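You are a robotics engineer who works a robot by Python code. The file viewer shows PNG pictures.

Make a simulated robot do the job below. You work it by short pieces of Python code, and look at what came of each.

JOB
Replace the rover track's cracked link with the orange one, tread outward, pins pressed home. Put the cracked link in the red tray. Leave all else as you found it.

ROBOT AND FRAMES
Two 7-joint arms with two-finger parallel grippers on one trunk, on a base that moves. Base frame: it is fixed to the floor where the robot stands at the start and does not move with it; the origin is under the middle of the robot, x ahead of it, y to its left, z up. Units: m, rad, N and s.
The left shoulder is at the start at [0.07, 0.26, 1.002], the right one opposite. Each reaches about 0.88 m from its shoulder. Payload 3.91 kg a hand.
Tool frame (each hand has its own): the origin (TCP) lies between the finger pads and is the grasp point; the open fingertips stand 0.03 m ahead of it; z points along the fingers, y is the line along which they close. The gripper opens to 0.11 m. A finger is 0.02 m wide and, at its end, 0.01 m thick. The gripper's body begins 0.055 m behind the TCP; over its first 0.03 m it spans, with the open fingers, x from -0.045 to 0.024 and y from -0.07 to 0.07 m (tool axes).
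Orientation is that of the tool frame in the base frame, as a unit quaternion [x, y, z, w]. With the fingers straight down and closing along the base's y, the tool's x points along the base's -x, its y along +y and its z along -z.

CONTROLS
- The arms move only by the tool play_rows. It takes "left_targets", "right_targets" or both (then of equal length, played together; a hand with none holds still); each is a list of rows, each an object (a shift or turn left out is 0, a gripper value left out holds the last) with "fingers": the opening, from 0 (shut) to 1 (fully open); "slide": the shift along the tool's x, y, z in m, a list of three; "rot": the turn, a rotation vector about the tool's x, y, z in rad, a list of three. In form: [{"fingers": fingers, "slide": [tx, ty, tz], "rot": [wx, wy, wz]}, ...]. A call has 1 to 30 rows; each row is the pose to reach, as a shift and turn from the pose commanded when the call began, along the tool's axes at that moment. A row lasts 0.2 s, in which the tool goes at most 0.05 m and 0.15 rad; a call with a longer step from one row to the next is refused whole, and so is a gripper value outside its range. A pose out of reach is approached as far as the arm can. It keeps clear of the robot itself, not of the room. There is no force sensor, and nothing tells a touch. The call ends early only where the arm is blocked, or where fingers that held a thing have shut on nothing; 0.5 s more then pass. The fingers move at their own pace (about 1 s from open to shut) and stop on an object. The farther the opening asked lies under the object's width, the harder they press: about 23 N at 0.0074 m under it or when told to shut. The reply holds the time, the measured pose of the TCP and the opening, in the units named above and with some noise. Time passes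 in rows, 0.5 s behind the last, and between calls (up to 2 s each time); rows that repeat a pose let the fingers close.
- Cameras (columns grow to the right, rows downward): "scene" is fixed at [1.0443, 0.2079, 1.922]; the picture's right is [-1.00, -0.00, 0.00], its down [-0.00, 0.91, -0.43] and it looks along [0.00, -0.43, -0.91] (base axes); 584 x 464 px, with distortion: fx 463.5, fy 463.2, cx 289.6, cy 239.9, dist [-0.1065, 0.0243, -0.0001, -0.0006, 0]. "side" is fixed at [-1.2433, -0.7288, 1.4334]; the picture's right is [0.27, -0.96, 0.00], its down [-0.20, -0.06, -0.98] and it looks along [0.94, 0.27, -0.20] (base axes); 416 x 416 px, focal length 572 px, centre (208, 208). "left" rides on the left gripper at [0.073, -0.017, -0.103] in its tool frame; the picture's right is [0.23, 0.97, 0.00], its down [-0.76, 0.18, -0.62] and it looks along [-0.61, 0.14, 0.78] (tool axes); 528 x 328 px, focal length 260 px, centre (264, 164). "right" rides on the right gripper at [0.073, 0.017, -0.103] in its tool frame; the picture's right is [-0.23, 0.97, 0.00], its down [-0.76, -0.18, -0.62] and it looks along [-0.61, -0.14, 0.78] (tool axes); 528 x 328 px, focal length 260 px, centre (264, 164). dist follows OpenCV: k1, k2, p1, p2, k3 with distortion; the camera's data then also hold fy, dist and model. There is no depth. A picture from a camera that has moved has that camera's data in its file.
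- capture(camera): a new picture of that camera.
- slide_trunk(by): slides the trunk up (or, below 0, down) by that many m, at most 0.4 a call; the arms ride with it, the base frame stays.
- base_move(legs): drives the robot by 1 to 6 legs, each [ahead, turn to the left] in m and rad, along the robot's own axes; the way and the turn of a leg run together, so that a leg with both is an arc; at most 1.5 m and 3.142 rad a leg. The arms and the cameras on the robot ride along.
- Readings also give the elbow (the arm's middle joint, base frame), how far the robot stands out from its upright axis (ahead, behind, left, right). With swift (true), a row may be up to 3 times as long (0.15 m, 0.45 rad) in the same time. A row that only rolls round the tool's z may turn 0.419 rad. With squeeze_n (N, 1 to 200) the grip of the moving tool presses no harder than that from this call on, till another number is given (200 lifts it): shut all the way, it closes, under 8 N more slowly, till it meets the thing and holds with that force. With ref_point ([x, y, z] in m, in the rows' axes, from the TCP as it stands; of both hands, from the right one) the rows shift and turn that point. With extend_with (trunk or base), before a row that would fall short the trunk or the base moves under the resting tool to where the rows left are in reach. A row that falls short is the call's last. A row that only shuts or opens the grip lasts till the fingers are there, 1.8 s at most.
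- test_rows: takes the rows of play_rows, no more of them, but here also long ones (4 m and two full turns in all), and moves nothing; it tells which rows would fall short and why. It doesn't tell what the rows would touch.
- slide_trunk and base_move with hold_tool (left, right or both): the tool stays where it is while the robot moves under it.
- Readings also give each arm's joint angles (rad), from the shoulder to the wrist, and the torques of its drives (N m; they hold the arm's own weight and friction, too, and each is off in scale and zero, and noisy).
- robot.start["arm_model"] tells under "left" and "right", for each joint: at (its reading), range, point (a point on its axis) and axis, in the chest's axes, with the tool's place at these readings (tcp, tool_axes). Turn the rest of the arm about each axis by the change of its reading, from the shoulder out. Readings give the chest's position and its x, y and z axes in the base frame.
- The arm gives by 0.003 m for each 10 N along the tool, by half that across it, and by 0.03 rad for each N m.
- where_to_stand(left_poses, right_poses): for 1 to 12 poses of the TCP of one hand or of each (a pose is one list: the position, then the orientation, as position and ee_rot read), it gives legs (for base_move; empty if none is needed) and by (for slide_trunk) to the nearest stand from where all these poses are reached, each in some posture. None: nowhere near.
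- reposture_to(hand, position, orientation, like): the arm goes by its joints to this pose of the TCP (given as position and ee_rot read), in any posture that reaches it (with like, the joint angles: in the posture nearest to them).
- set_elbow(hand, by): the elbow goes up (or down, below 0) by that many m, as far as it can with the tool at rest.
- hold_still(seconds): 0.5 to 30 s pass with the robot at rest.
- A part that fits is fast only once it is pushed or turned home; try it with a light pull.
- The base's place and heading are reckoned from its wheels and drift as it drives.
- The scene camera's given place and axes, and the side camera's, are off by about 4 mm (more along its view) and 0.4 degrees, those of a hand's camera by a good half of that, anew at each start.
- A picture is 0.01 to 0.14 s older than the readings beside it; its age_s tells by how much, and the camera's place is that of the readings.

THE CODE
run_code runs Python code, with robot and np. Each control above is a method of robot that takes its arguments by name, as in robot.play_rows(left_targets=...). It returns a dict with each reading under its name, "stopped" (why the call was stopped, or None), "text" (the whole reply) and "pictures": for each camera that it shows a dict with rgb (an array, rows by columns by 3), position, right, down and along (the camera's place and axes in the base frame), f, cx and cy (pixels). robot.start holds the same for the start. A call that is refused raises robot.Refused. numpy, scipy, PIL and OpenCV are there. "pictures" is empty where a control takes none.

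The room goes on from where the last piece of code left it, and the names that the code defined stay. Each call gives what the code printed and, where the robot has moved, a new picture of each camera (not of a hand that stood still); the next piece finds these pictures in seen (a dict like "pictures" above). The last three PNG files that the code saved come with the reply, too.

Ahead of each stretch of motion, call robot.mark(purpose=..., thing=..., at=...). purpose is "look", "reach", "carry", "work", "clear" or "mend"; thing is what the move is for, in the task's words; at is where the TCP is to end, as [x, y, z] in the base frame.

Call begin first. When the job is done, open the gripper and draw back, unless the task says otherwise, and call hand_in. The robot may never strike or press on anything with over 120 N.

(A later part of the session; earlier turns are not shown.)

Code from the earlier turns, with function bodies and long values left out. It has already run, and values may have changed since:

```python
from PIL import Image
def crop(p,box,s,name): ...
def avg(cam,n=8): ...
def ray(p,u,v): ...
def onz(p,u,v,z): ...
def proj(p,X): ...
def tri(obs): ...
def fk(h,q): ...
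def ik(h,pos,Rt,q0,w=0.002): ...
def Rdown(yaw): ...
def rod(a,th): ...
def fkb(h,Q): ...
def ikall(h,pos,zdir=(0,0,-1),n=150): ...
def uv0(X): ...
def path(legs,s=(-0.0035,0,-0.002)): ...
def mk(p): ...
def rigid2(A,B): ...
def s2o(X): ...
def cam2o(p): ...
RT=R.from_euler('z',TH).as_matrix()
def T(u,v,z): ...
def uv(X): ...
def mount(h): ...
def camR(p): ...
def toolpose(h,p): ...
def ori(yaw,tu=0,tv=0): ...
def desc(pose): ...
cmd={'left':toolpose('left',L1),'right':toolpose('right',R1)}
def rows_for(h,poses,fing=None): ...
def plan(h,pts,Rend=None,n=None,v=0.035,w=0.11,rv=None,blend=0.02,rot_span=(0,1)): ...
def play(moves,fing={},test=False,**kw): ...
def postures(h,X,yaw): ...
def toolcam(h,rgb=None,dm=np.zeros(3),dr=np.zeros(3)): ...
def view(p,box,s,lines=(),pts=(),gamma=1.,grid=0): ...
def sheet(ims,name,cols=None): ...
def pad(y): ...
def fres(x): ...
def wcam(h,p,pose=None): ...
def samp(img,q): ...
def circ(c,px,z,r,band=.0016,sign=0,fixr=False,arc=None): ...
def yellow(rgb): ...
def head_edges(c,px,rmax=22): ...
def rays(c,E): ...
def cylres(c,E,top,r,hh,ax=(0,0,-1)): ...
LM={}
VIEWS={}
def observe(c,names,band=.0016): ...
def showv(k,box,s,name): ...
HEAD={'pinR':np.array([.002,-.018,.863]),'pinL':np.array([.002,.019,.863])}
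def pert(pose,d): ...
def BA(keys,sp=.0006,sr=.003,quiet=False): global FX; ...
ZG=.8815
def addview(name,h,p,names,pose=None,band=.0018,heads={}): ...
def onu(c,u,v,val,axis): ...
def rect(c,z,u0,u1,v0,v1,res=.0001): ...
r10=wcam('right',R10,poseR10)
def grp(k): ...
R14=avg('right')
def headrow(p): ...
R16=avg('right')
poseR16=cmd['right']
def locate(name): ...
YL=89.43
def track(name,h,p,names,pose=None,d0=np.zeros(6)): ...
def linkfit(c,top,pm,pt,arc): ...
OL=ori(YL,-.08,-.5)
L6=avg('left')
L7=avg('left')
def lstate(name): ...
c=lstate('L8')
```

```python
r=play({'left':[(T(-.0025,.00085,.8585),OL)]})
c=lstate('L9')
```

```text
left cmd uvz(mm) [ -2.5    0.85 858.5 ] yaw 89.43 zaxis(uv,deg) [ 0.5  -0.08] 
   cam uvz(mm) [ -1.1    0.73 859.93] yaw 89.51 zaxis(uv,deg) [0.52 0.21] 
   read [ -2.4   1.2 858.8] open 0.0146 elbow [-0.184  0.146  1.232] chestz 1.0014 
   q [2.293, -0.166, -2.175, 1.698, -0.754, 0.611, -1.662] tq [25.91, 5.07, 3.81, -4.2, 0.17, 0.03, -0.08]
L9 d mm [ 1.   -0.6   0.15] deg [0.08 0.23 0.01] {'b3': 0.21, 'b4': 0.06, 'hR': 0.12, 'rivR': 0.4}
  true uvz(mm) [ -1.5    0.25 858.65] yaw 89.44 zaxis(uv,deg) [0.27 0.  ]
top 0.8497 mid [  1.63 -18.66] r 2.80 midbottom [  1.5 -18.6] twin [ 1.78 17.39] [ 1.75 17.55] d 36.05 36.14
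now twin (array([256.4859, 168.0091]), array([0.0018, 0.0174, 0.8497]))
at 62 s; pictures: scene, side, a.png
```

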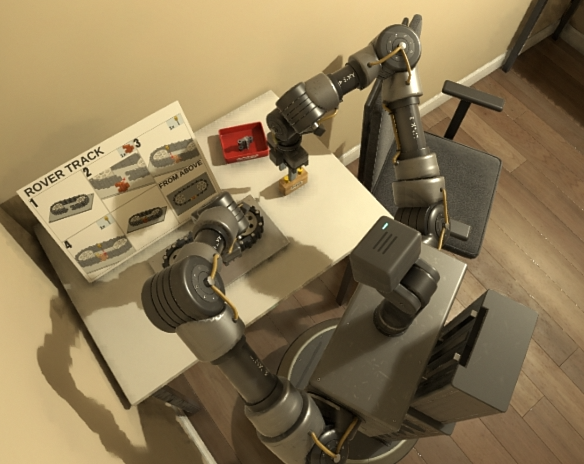

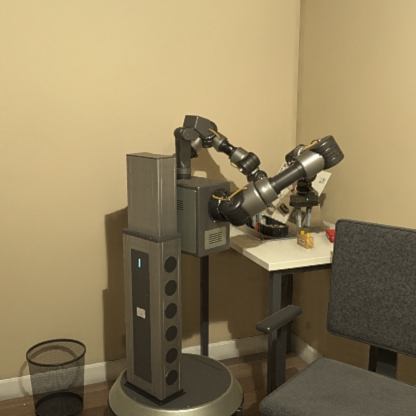

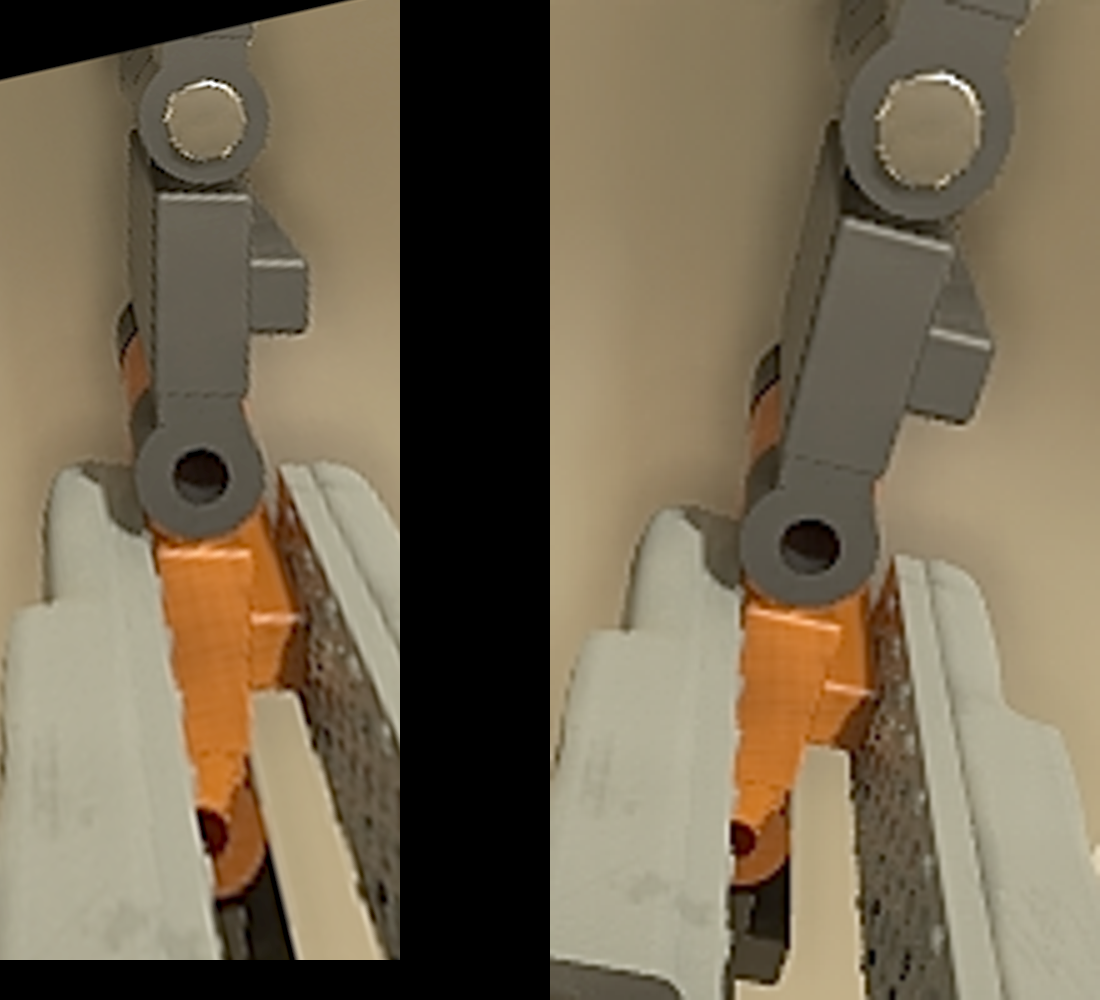

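```python
r=play({'left':[(T(-.00195,.00115,.8583),OL)]})
c=lstate('L10')
```

```text
left cmd uvz(mm) [ -1.95   1.15 858.3 ] yaw 89.43 zaxis(uv,deg) [ 0.5  -0.08] 
   cam uvz(mm) [ -0.74   1.62 859.16] yaw 89.46 zaxis(uv,deg) [0.26 0.19] 
   read [ -0.1  -0.1 858.6] open 0.0146 elbow [-0.183  0.146  1.233] chestz 1.0015 
   q [2.292, -0.166, -2.176, 1.695, -0.752, 0.613, -1.665] tq [25.32, 5.53, 3.46, -4.05, 0.1, -0.01, -0.07]
L10 d mm [ 0.99 -0.68 -0.03] deg [ 0.02  0.32 -0.05] {'b3': 0.14, 'b4': 0.06, 'hR': 0.13, 'rivR': 0.35}
  true uvz(mm) [ -0.96   0.47 858.27] yaw 89.38 zaxis(uv,deg) [ 0.18 -0.06]
top 0.8493 mid [  2.1  -18.46] r 2.80 midbottom [  1.96 -18.41] twin [ 2.33 17.58] [ 2.29 17.73] d 36.04 36.15
now twin (array([256.4846, 168.0227]), array([0.0023, 0.0176, 0.8493]))
at 63 s; pictures: scene, side, a.png
```

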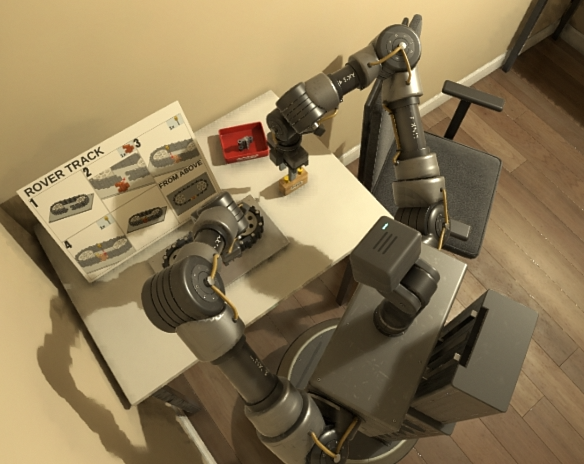

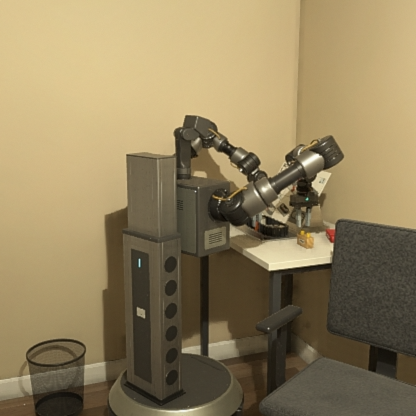

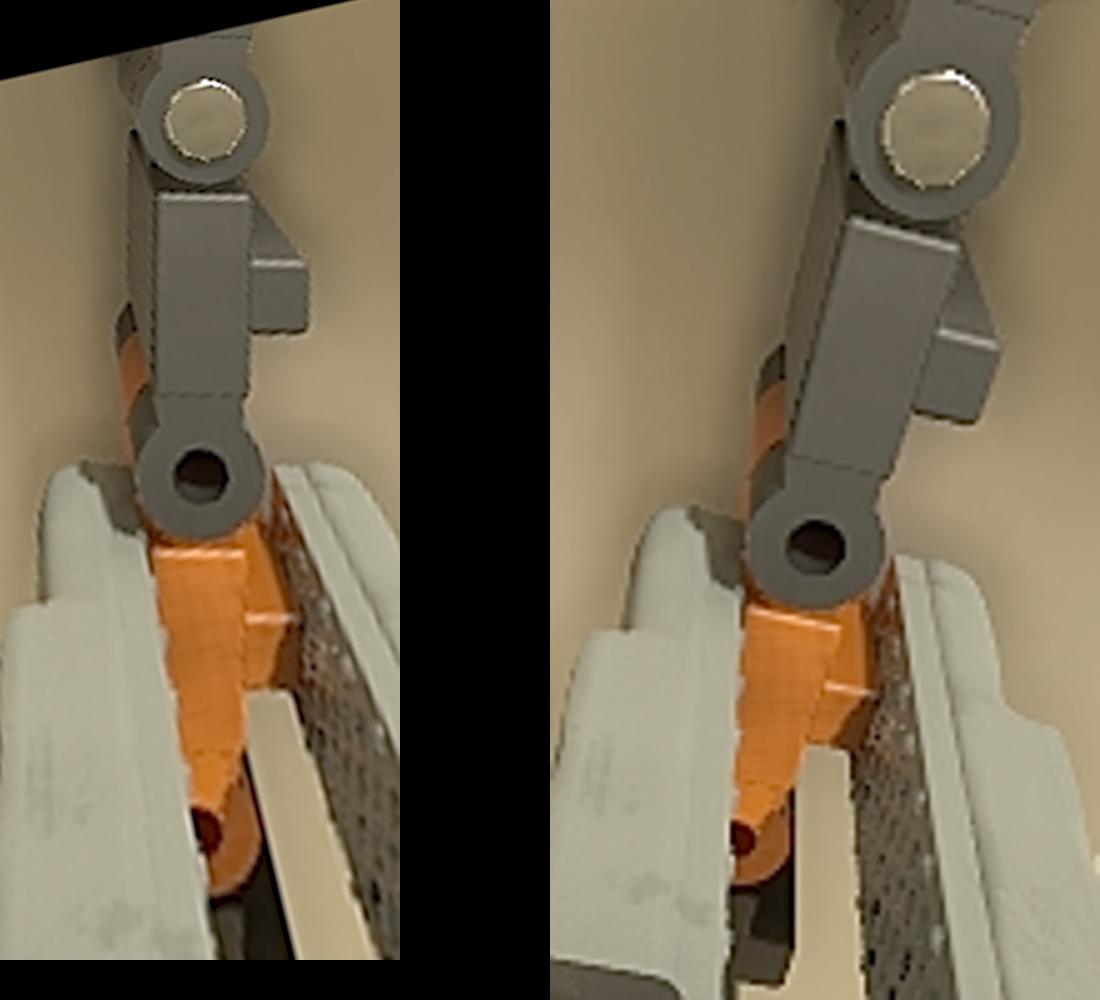

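```python
robot.mark(purpose='clear',thing='orange link',at=list(T(-.02,.2,.97)))
r=play({'left':[cmd['left']]+[(T(-.00195,.00115,z),OL) for z in (.866,.88,.895)]},{'left':.28})
L11=avg('left');c=track('L11','left',L11,['b3','b4','b5','hR','rivL'],d0=VIEWS['L10']['d'])
print(circ(c,proj(c,LM['hL']),.8496,.0026,sign=1))
sheet([Image.fromarray((255*(rect(c,.8496,-.018,.022,-.05,.06)/255.)**.7).astype(np.uint8)),view(c,(200,0,340,200),5,gamma=.7)],'a.png')
```

```text
left cmd uvz(mm) [ -1.95   1.15 895.  ] yaw 89.43 zaxis(uv,deg) [ 0.5  -0.08] 
   cam uvz(mm) [ -1.37  -1.15 895.6 ] yaw 89.42 zaxis(uv,deg) [ 0.55 -0.03] 
   read [ -0.7  -0.7 895.4] open 0.0308 elbow [-0.197  0.143  1.25 ] chestz 1.0014 
   q [2.356, -0.154, -2.149, 1.67, -0.775, 0.696, -1.681] tq [25.65, 5.58, 3.72, -4.59, 0.08, 0.08, -0.11]
L11 d mm [ 0.55 -2.22 -0.13] deg [ 0.03  0.09 -0.05] {'b3': 0.27, 'b4': 0.08, 'b5': 0.28, 'hR': 0.04, 'rivL': 0.05}
  true uvz(mm) [ -1.4   -1.07 894.87] yaw 89.38 zaxis(uv,deg) [ 0.41 -0.05]
(array([256.8589, 134.9733]), array([0.0028, 0.0176, 0.8496]), np.float64(0.0027241027537050736), np.float64(0.05782311031267895))
at 64 s; pictures: scene, left, side, a.png
```

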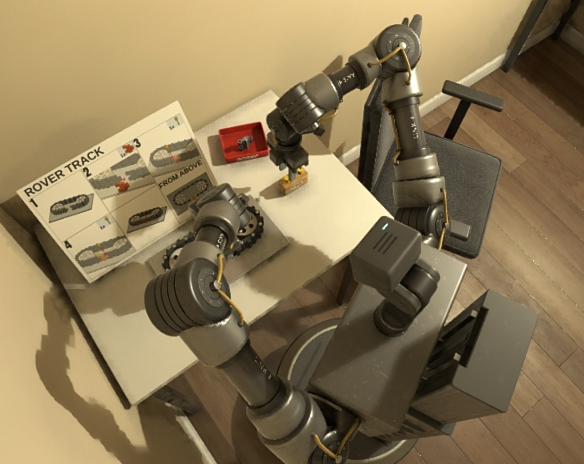

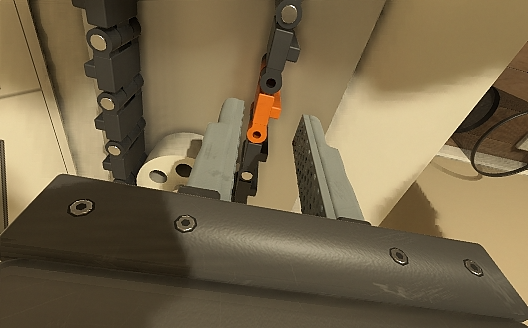

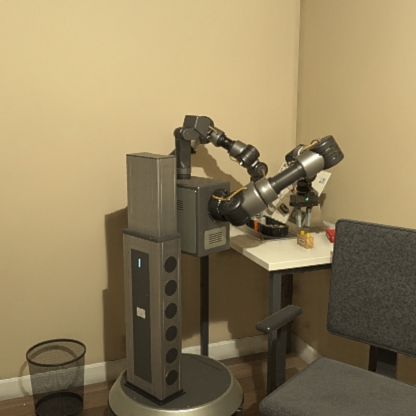

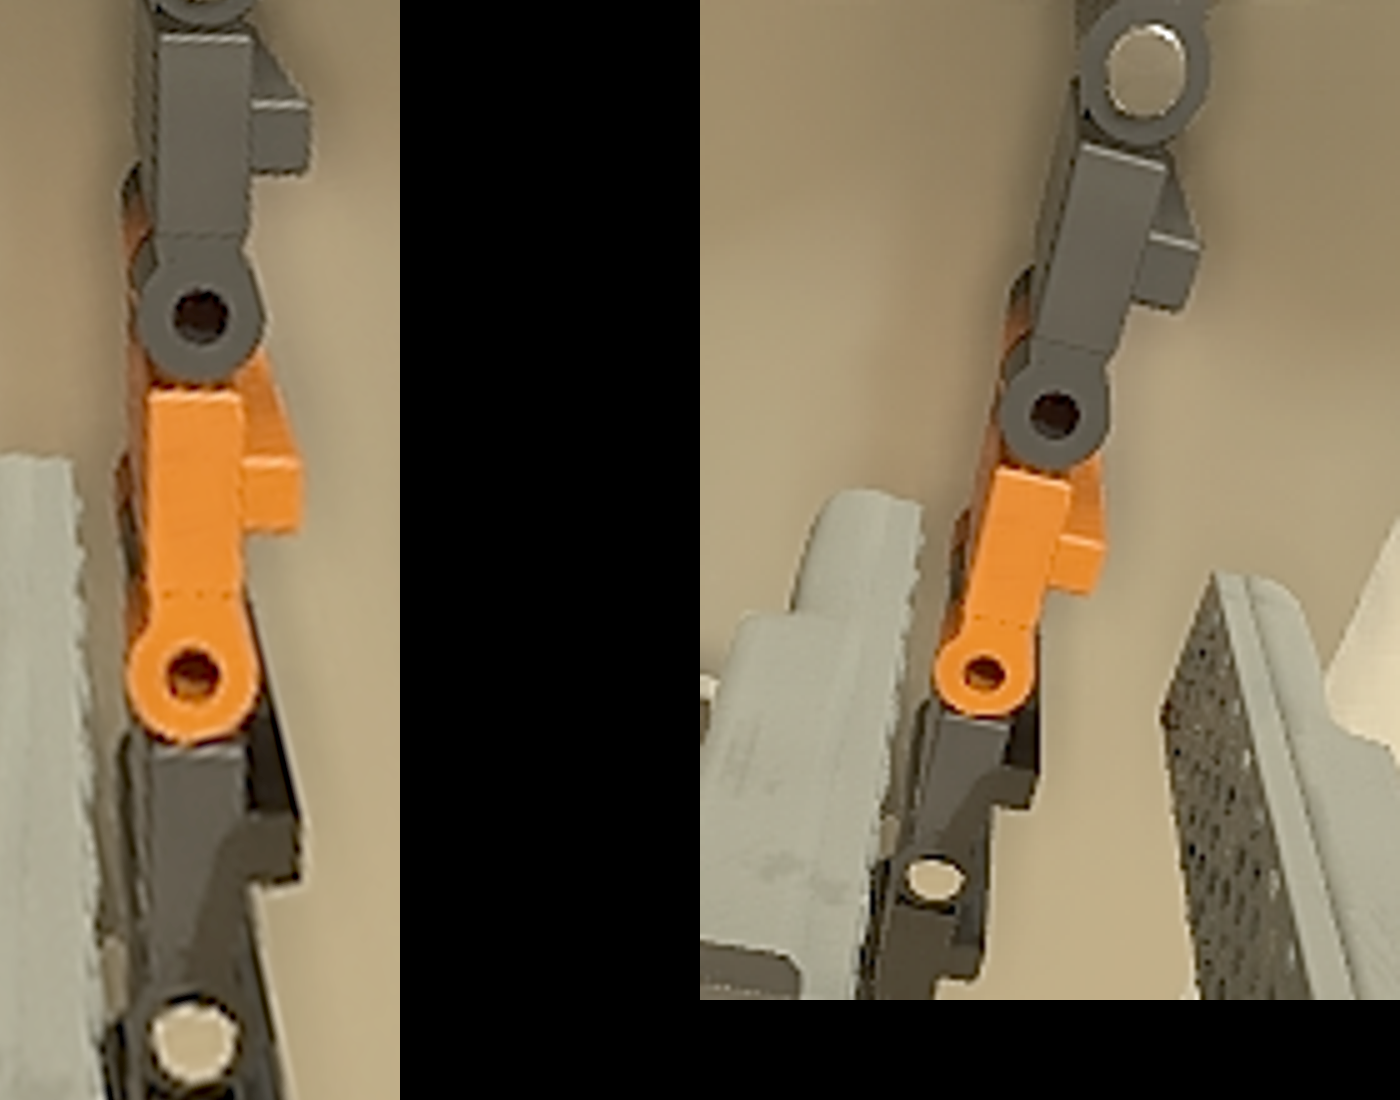

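```python
r=play({'left':plan('left',[T(.003,.02,.925),T(.05,.235,.97)],ori(YL),n=10,blend=.03)})
R22=avg('right');r22=wcam('right',R22,cmd['right'])
def topfit(c,px,zs):
    for z in zs:
        a=circ(c,px,z,.0075,arc=(-10,190));b=circ(c,proj(c,a[1]-[0,0,.0147]),z-.0147,.0075,arc=(190,350),fixr=True,band=.0012)
        print('z %.4f top'%z,np.round(a[1][:2]*1e3,2),'r %.2f'%(a[2]*1e3),'bottom',np.round(b[1][:2]*1e3,2))
topfit(r22,proj(r22,[.0805,-.2586,.86]),(.858,.86,.862))
topfit(r22,proj(r22,[.0805,-.3028,.86]),(.858,.86,.862))
print('reference, pin in the track');topfit(VIEWS['R11']['c'],proj(VIEWS['R11']['c'],HEAD['pinL']),(.865,))
r16=wcam('right',R16,poseR16)
print(tri([(r10,*circ(r10,(262,109.4),.86,.0075,arc=(-10,190))[0]),(r16,*circ(r16,proj(r16,[.0805,-.3028,.86]),.86,.0075,arc=(-10,190))[0]),(r22,*circ(r22,proj(r22,[.0805,-.3028,.86]),.86,.0075,arc=(-10,190))[0])]))
view(R22,(200,0,330,200),5).save('a.png')
```

```text
left cmd uvz(mm) [ 50. 235. 970.] yaw 89.43 zaxis(uv,deg) [0. 0.] 
   cam uvz(mm) [ 51.58 235.89 971.01] yaw 89.37 zaxis(uv,deg) [0.02 0.01] 
   read [ 52.6 233.8 969.6] open 0.0308 elbow [-0.214  0.228  1.237] chestz 1.0013 
   q [2.304, 0.063, -2.395, 1.216, -1.133, 0.935, -2.519] tq [31.64, 1.25, 3.08, -4.9, 0.27, -0.08, 0.01]
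z 0.8580 top [  80.26 -257.59] r 7.68 bottom [  80.14 -257.13]
z 0.8600 top [  80.04 -258.54] r 7.58 bottom [  79.94 -257.89]
z 0.8620 top [  79.83 -259.5 ] r 7.49 bottom [  79.73 -258.65]
z 0.8580 top [  81.09 -302.82] r 7.52 bottom [  81.17 -302.81]
z 0.8600 top [  80.86 -303.18] r 7.42 bottom [  80.98 -303.03]
z 0.8620 top [  80.63 -303.51] r 7.29 bottom [  80.8  -303.27]
reference, pin in the track
z 0.8650 top [ 2.2 17.9] r 7.35 bottom [ 2.29 17.63]
(array([ 0.0806, -0.3037,  0.8607]), [array([ 0.3475, -0.0788]), array([-0.5651,  0.9356]), array([ 0.145 , -0.8204])])
at 67 s; pictures: scene, left, side, a.png
```

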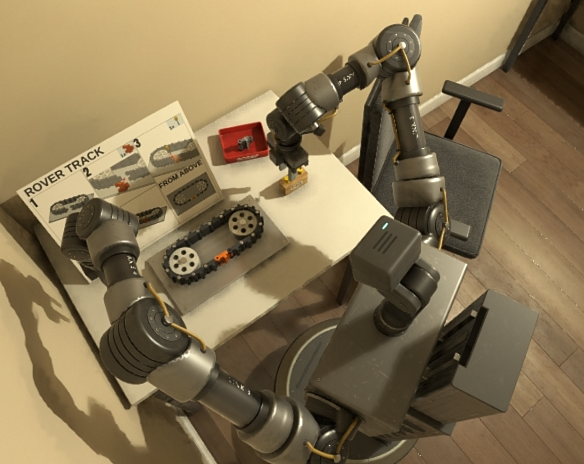

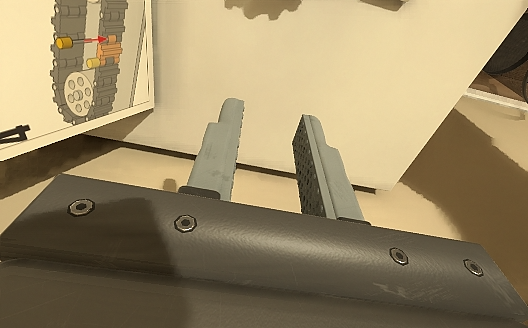

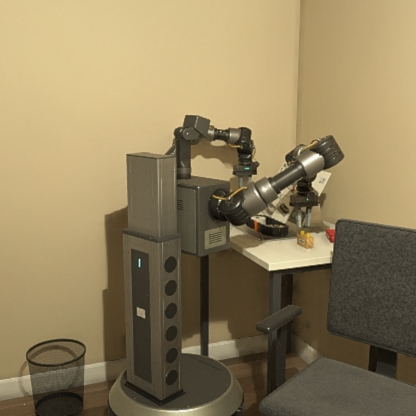

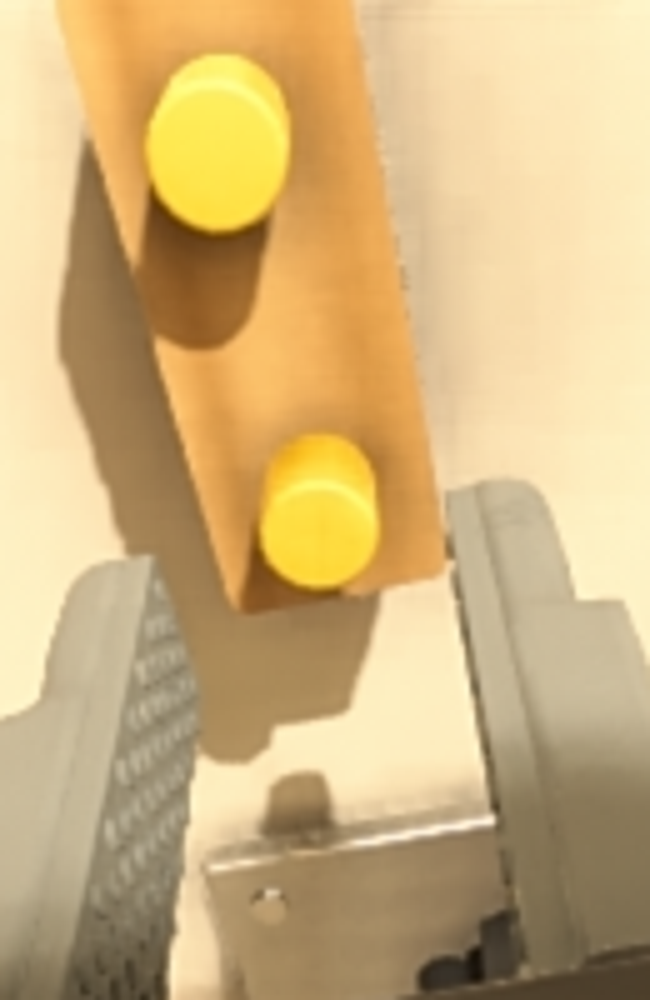

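```python
G1=np.array([.0797,-.2589]);ZB=.8768
robot.mark(purpose='reach',thing='first pin for the orange link',at=list(T(*G1,ZB)))
ps=plan('right',[T(*G1,ZB)],n=3)
r=play({'right':ps+[ps[-1]]},{'right':[.28,.25,.22,0]})
R23=avg('right');poseR23=cmd['right']
assert 0.012<r['right_opening']<0.016
robot.mark(purpose='carry',thing='first pin, to the orange link',at=list(T(.0022,.0173,ZG)))
r=play({'right':plan('right',[T(*G1,.935)],n=6)})
R24=avg('right');poseR24=cmd['right']
sheet([view(p,(240,70,290,150),9,pts=[(262.7,91.2),(262.7,108.5),(264,145)]) for p in (R14,R23,R24)],'a.png')
```

```text
right cmd uvz(mm) [  79.7 -258.9  876.8] yaw 90.00 zaxis(uv,deg) [0. 0.] 
   cam uvz(mm) [  80.07 -258.65  875.76] yaw 90.08 zaxis(uv,deg) [-0.21 -0.14] 
   read [  79.  -258.8  878.7] open 0.0134 elbow [ 0.032 -0.493  1.191] chestz 1.0013 
   q [2.313, 0.742, -2.128, 2.166, -1.258, 0.428, 1.754] tq [20.39, -4.6, 4.28, -0.62, 0.26, 0.15, 0.17]
right cmd uvz(mm) [  79.7 -258.9  935. ] yaw 90.00 zaxis(uv,deg) [0. 0.] 
   cam uvz(mm) [  79.94 -259.37  935.55] yaw 90.06 zaxis(uv,deg) [-0.16 -0.01] 
   read [  80.  -258.9  935.7] open 0.0134 elbow [-0.    -0.492  1.231] chestz 1.0019 
   q [2.485, 0.696, -2.189, 2.105, -1.257, 0.588, 1.7] tq [21.0, -5.25, 4.48, -1.84, -0.24, -0.03, 0.07]
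at 70 s; pictures: scene, right, side, a.png
```

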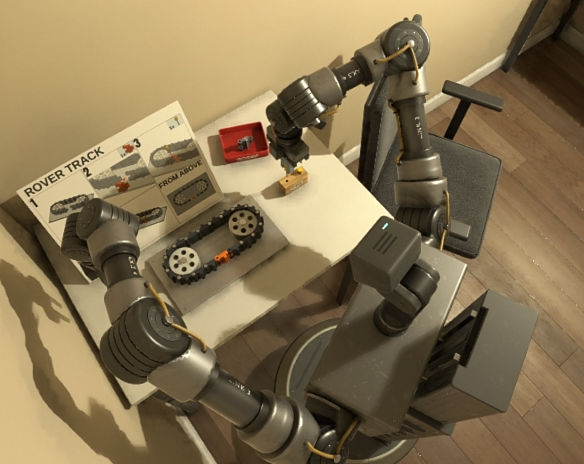

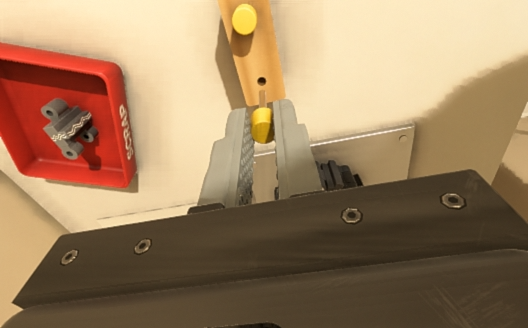

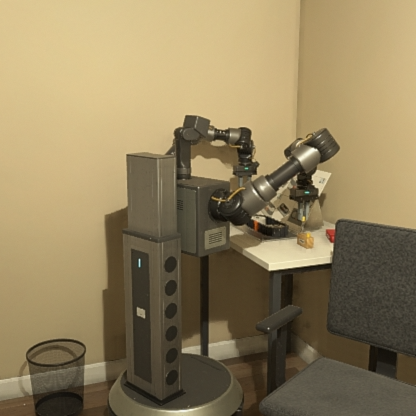

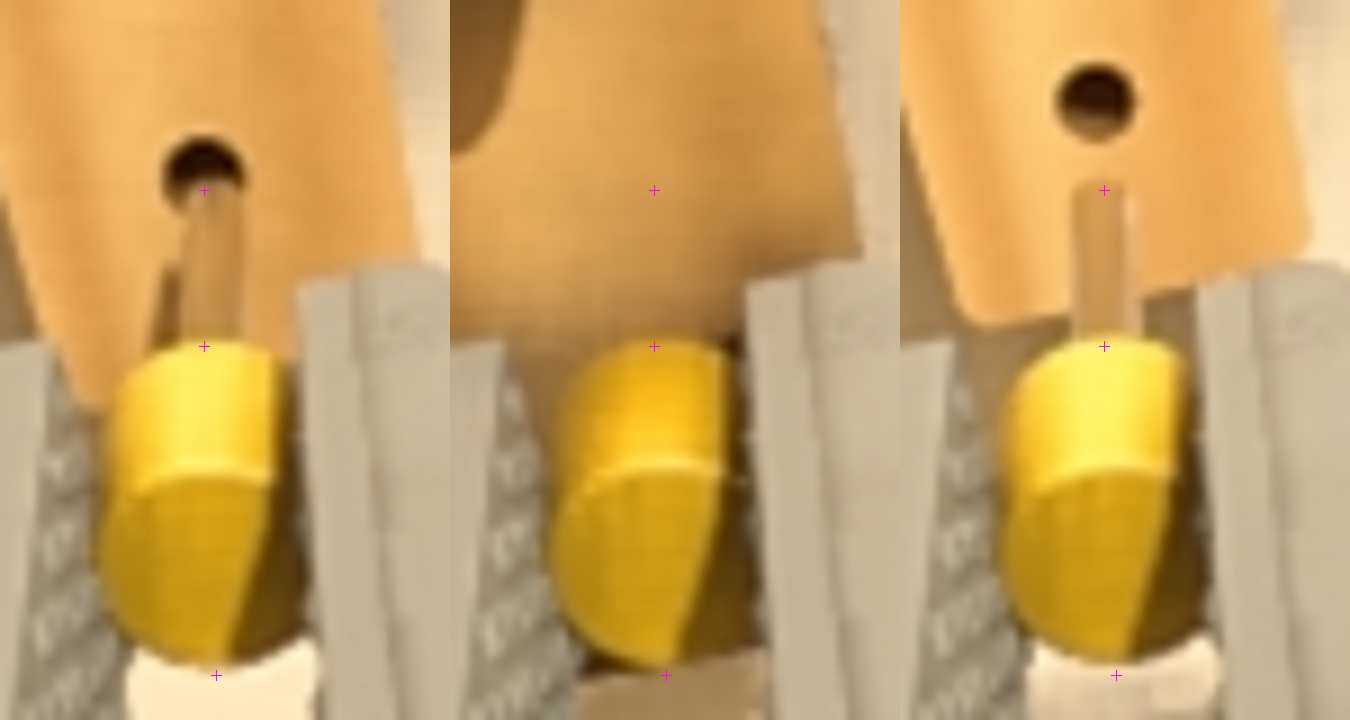

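```python
P1=np.array([.0022,.0170])
r=play({'right':plan('right',[T(*P1,.947),T(*P1,.9255)],n=13,blend=.03)})
def pinstate(name,hole,names,off=(.0005,.00035)):
    p=avg('right');c=track(name,'right',p,names);pos,Rt=VIEWS[name]['true'];M=RT.T@Rt
    o=uv(pos)+M@np.array([-off[1],-off[0],0]);z=M[:,2];at=o+z*(.8496-o[2])/z[2]
    a=circ(c,proj(c,LM[hole]),.8496,.0027,sign=1,arc=(180,360),fixr=True,band=.001)
    print('axis at link top',np.round(at*1e3,2),'tip z %.1f'%((o[2]-.072)*1e3),'hole seen',np.round(a[1]*1e3,2),'map',np.round(LM[hole]*1e3,2))
    sheet([view(c,(240,60,290,150),10,pts=[at],gamma=.8),view(c,(190,0,330,180),5,gamma=.8)],'a.png');return c
c=pinstate('R25','hL',['b2','b3','b4','b5','hR'])
```

```text
right cmd uvz(mm) [  2.2  17.  925.5] yaw 90.00 zaxis(uv,deg) [0. 0.] 
   cam uvz(mm) [  2.34  16.97 923.73] yaw 90.19 zaxis(uv,deg) [-0.19 -0.01] 
   read [  1.   16.5 925.6] open 0.0134 elbow [-0.014 -0.233  1.24 ] chestz 1.0021 
   q [2.271, 0.026, -1.95, 1.689, -1.124, 0.654, 2.091] tq [24.42, 7.38, 4.37, -1.96, -0.15, 0.02, 0.09]
R25 d mm [-0.8  -0.22 -1.13] deg [-0.01  0.07 -0.04] {'b2': 0.14, 'b3': 0.1, 'b4': 0.09, 'b5': 0.16, 'hR': 0.04}
  true uvz(mm) [  1.4   16.78 924.37] yaw 89.96 zaxis(uv,deg) [-0.07 -0.01]
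axis at link top [  1.81  17.12 849.6 ] tip z 852.4 hole seen [  2.67  17.53 849.6 ] map [  2.77  17.65 849.57]
at 73 s; pictures: scene, right, side, a.png
```

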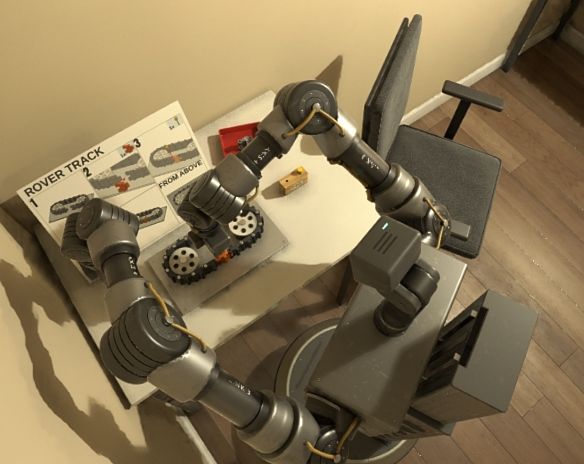

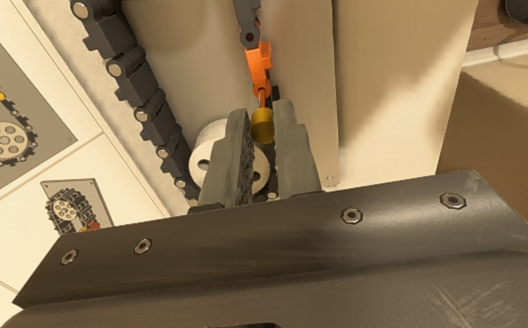

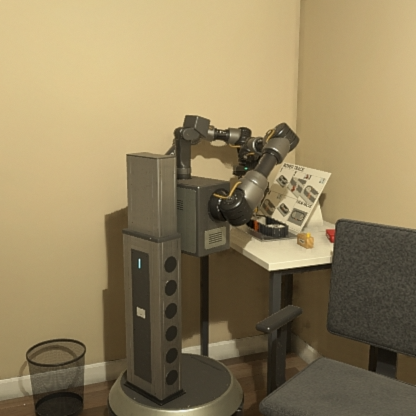

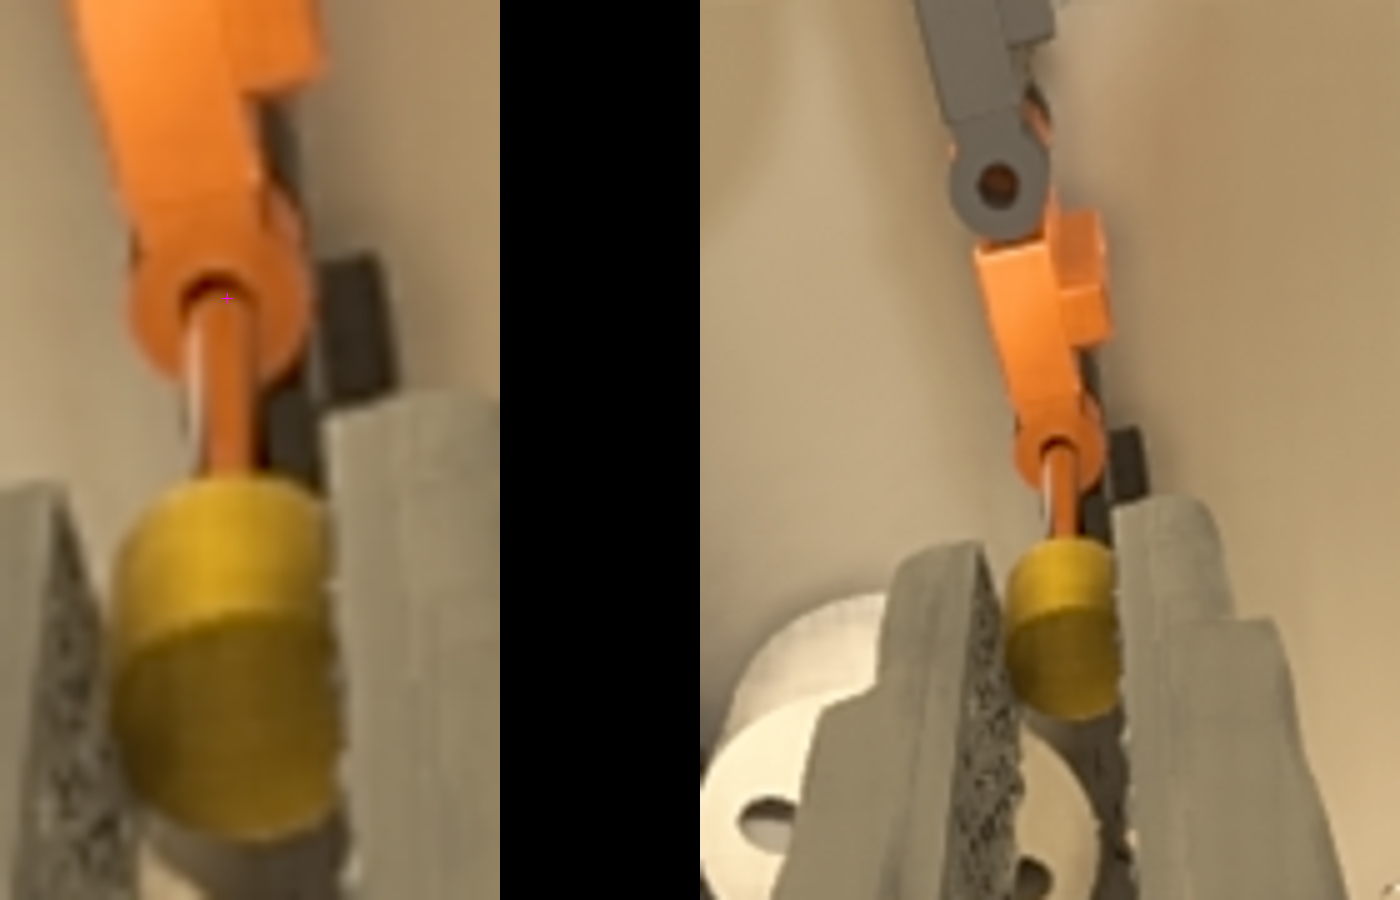

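```python
P1=np.array([.0026,.0174])
r=play({'right':[(T(*P1,z),ori(90)) for z in (.9245,.9225,.9205,.918)]})
c=pinstate('R26','hL',['b2','b3','b4','b5','hR'])
```

```text
right cmd uvz(mm) [  2.6  17.4 918. ] yaw 90.00 zaxis(uv,deg) [0. 0.] 
   cam uvz(mm) [  2.95  17.46 916.66] yaw 90.12 zaxis(uv,deg) [-0.19  0.01] 
   read [  2.9  17.3 918.2] open 0.0134 elbow [-0.007 -0.233  1.232] chestz 1.0021 
   q [2.257, 0.024, -1.953, 1.689, -1.122, 0.642, 2.093] tq [25.25, 8.05, 4.41, -2.17, -0.09, -0.16, 0.19]
R26 d mm [-0.24  0.31 -0.07] deg [-0.01  0.07 -0.06] {'b2': 0.08, 'b3': 0.17, 'b4': 0.14, 'b5': 0.28, 'hR': 0.05}
  true uvz(mm) [  2.36  17.71 917.93] yaw 89.94 zaxis(uv,deg) [-0.07 -0.01]
axis at link top [  2.79  18.04 849.6 ] tip z 845.9 hole seen [  2.33  17.52 849.6 ] map [  2.77  17.65 849.57]
at 74 s; pictures: scene, right, side, a.png
```

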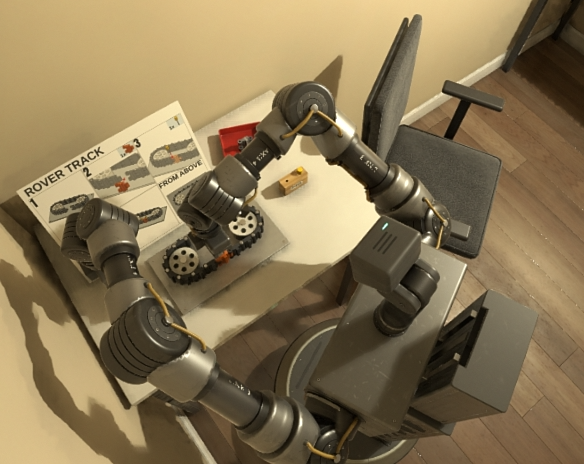

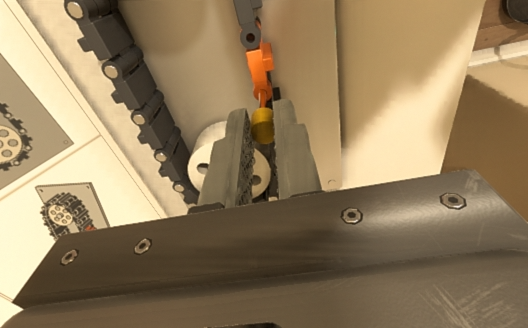

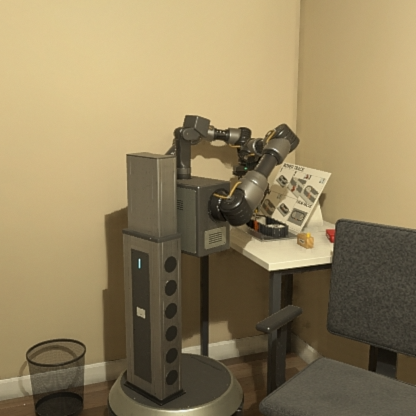

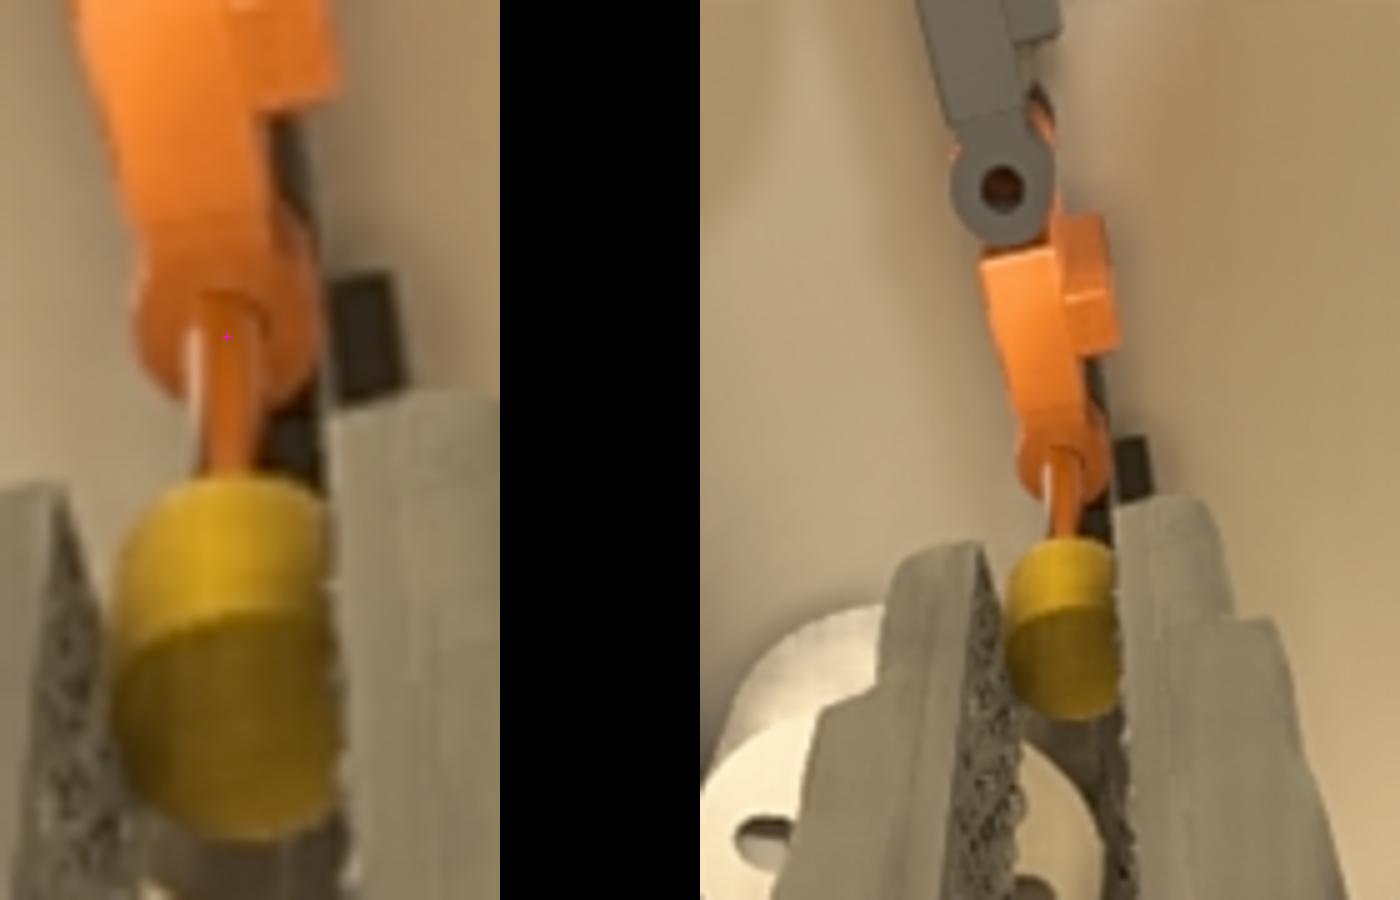

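```python
P1=np.array([.0022,.0171])
robot.mark(purpose='work',thing='first pin, pressed home',at=list(T(*P1,.881)))
r=play({'right':[(T(*P1,z),ori(90)) for z in (.915,.912,.9095,.907,.904)]})
c=pinstate('R27','hL',['b2','b3','b4','b5','hR'])
```

```text
right cmd uvz(mm) [  2.2  17.1 904. ] yaw 90.00 zaxis(uv,deg) [0. 0.] 
   cam uvz(mm) [  1.74  16.56 903.76] yaw 90.22 zaxis(uv,deg) [-0.08 -0.09] 
   read [  1.6  16.8 905.9] open 0.0134 elbow [ 0.001 -0.229  1.228] chestz 1.0022 
   q [2.232, 0.026, -1.953, 1.709, -1.115, 0.607, 2.11] tq [24.27, 7.14, 4.68, -1.27, 0.17, -0.04, 0.13]
R27 d mm [-0.65 -0.04  1.01] deg [-0.01  0.02 -0.09] {'b2': 0.05, 'b3': 0.11, 'b4': 0.11, 'b5': 0.09, 'hR': 0.02}
  true uvz(mm) [  1.55  17.06 905.01] yaw 89.91 zaxis(uv,deg) [-0.02 -0.01]
axis at link top [  2.04  17.4  849.6 ] tip z 833.0 hole seen [  2.95  16.25 849.6 ] map [  2.77  17.65 849.57]
at 76 s; pictures: scene, right, side, a.png
```

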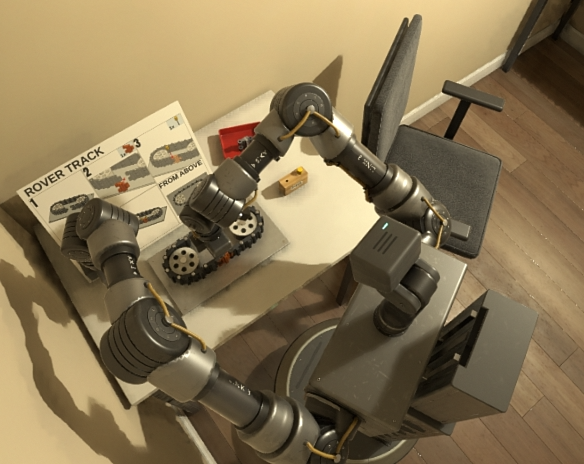

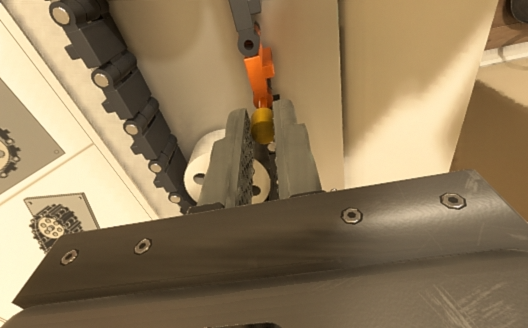

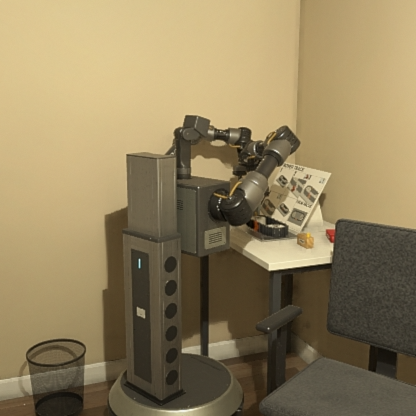

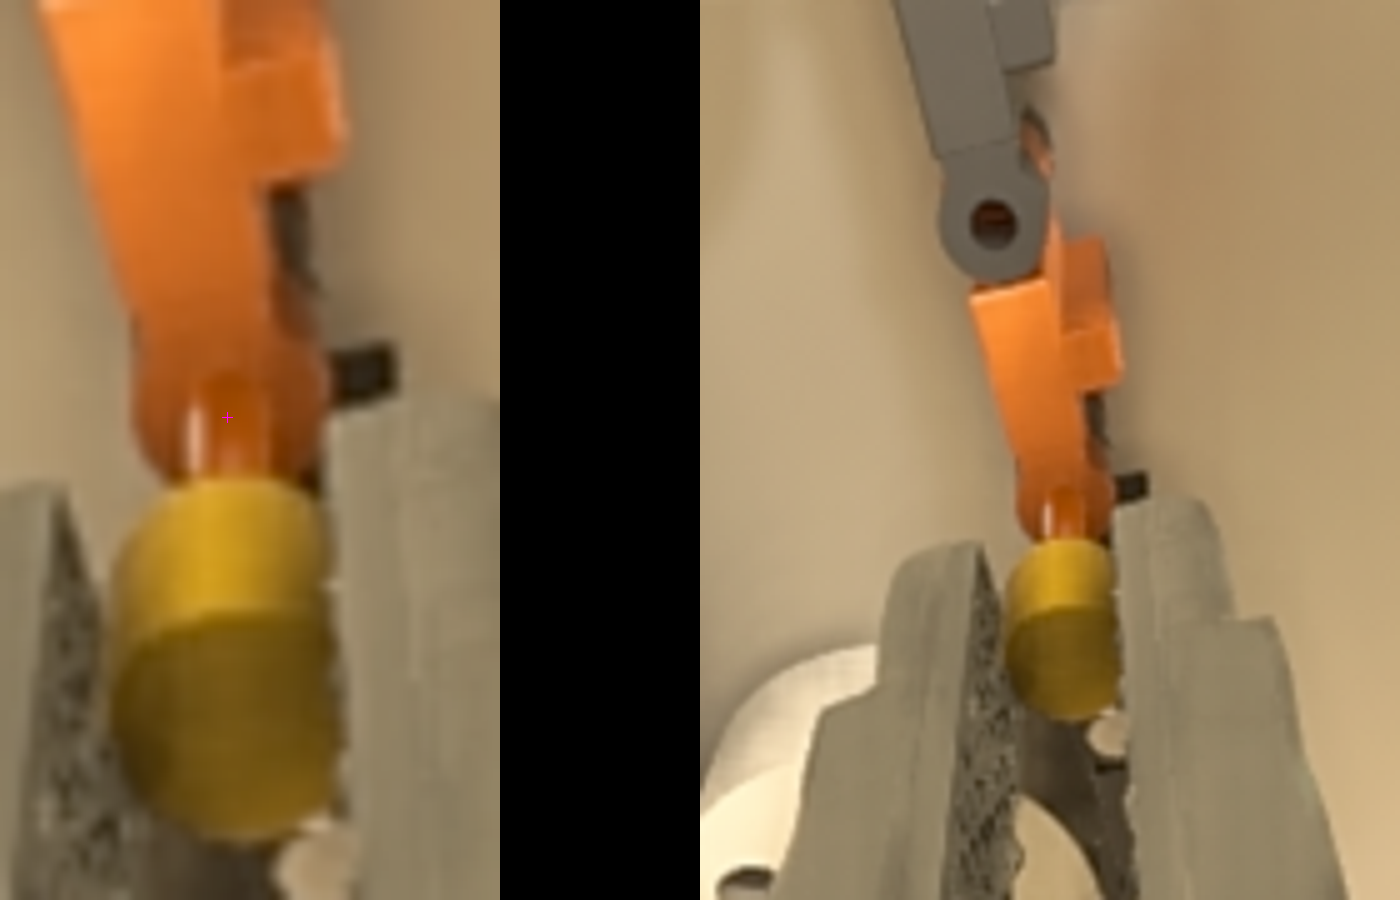

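```python
P1=np.array([.0027,.0173])
r=play({'right':[(T(*P1,z),ori(90)) for z in (.900,.896,.892,.888,.8845,.8815)]})
def seat(name,names,ref):
    p=avg('right');c=track(name,'right',p,names)
    for k in (ref,name):
        cc=VIEWS[k]['c'];h=LM['hL'] if ref=='R12' else LM['hR']
        a=circ(cc,proj(cc,[h[0],h[1],.865]),.865,.0074,arc=(20,130),fixr=True);b=circ(cc,proj(cc,[h[0],h[1],.8503]),.8503,.0075,arc=(230,340),fixr=True)
        print(k,'top px',np.round(a[0],2),np.round(a[1][:2]*1e3,2),'bottom px',np.round(b[0],2),np.round(b[1][:2]*1e3,2),'tcp z %.2f'%(uv(VIEWS[k]['true'][0])[2]*1e3))
    sheet([view(VIEWS[ref]['c'],(200,0,330,180),5,gamma=.8),view(c,(200,0,330,180),5,gamma=.8)],'a.png')
seat('R28',['b2','b3','b4','b5','hR'],'R12')
```

```text
right cmd uvz(mm) [  2.7  17.3 881.5] yaw 90.00 zaxis(uv,deg) [0. 0.] 
   cam uvz(mm) [  1.99  17.49 883.88] yaw 90.18 zaxis(uv,deg) [-0.05  0.08] 
   read [  1.3  16.6 885.9] open 0.0134 elbow [ 0.003 -0.224  1.215] chestz 1.0016 
   q [2.204, 0.021, -1.979, 1.724, -1.08, 0.569, 2.129] tq [22.16, 5.68, 3.58, -1.37, 0.2, -0.28, 0.24]
R28 d mm [-0.28  0.51  2.63] deg [-0.43  0.08 -0.03] {'b2': 0.21, 'b3': 0.27, 'b4': 0.49, 'b5': 2.82, 'hR': 0.05}
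  true uvz(mm) [  2.42  17.81 884.13] yaw 89.97 zaxis(uv,deg) [-0.08 -0.43]
R12 top px [264.4  133.48] [ 2.28 17.74] bottom px [264.04 119.77] [ 2.37 17.57] tcp z 881.24
R28 top px [264.44 132.96] [ 2.33 19.61] bottom px [263.62 119.3 ] [ 2.63 19.06] tcp z 884.13
at 77 s; pictures: scene, right, side, a.png
```

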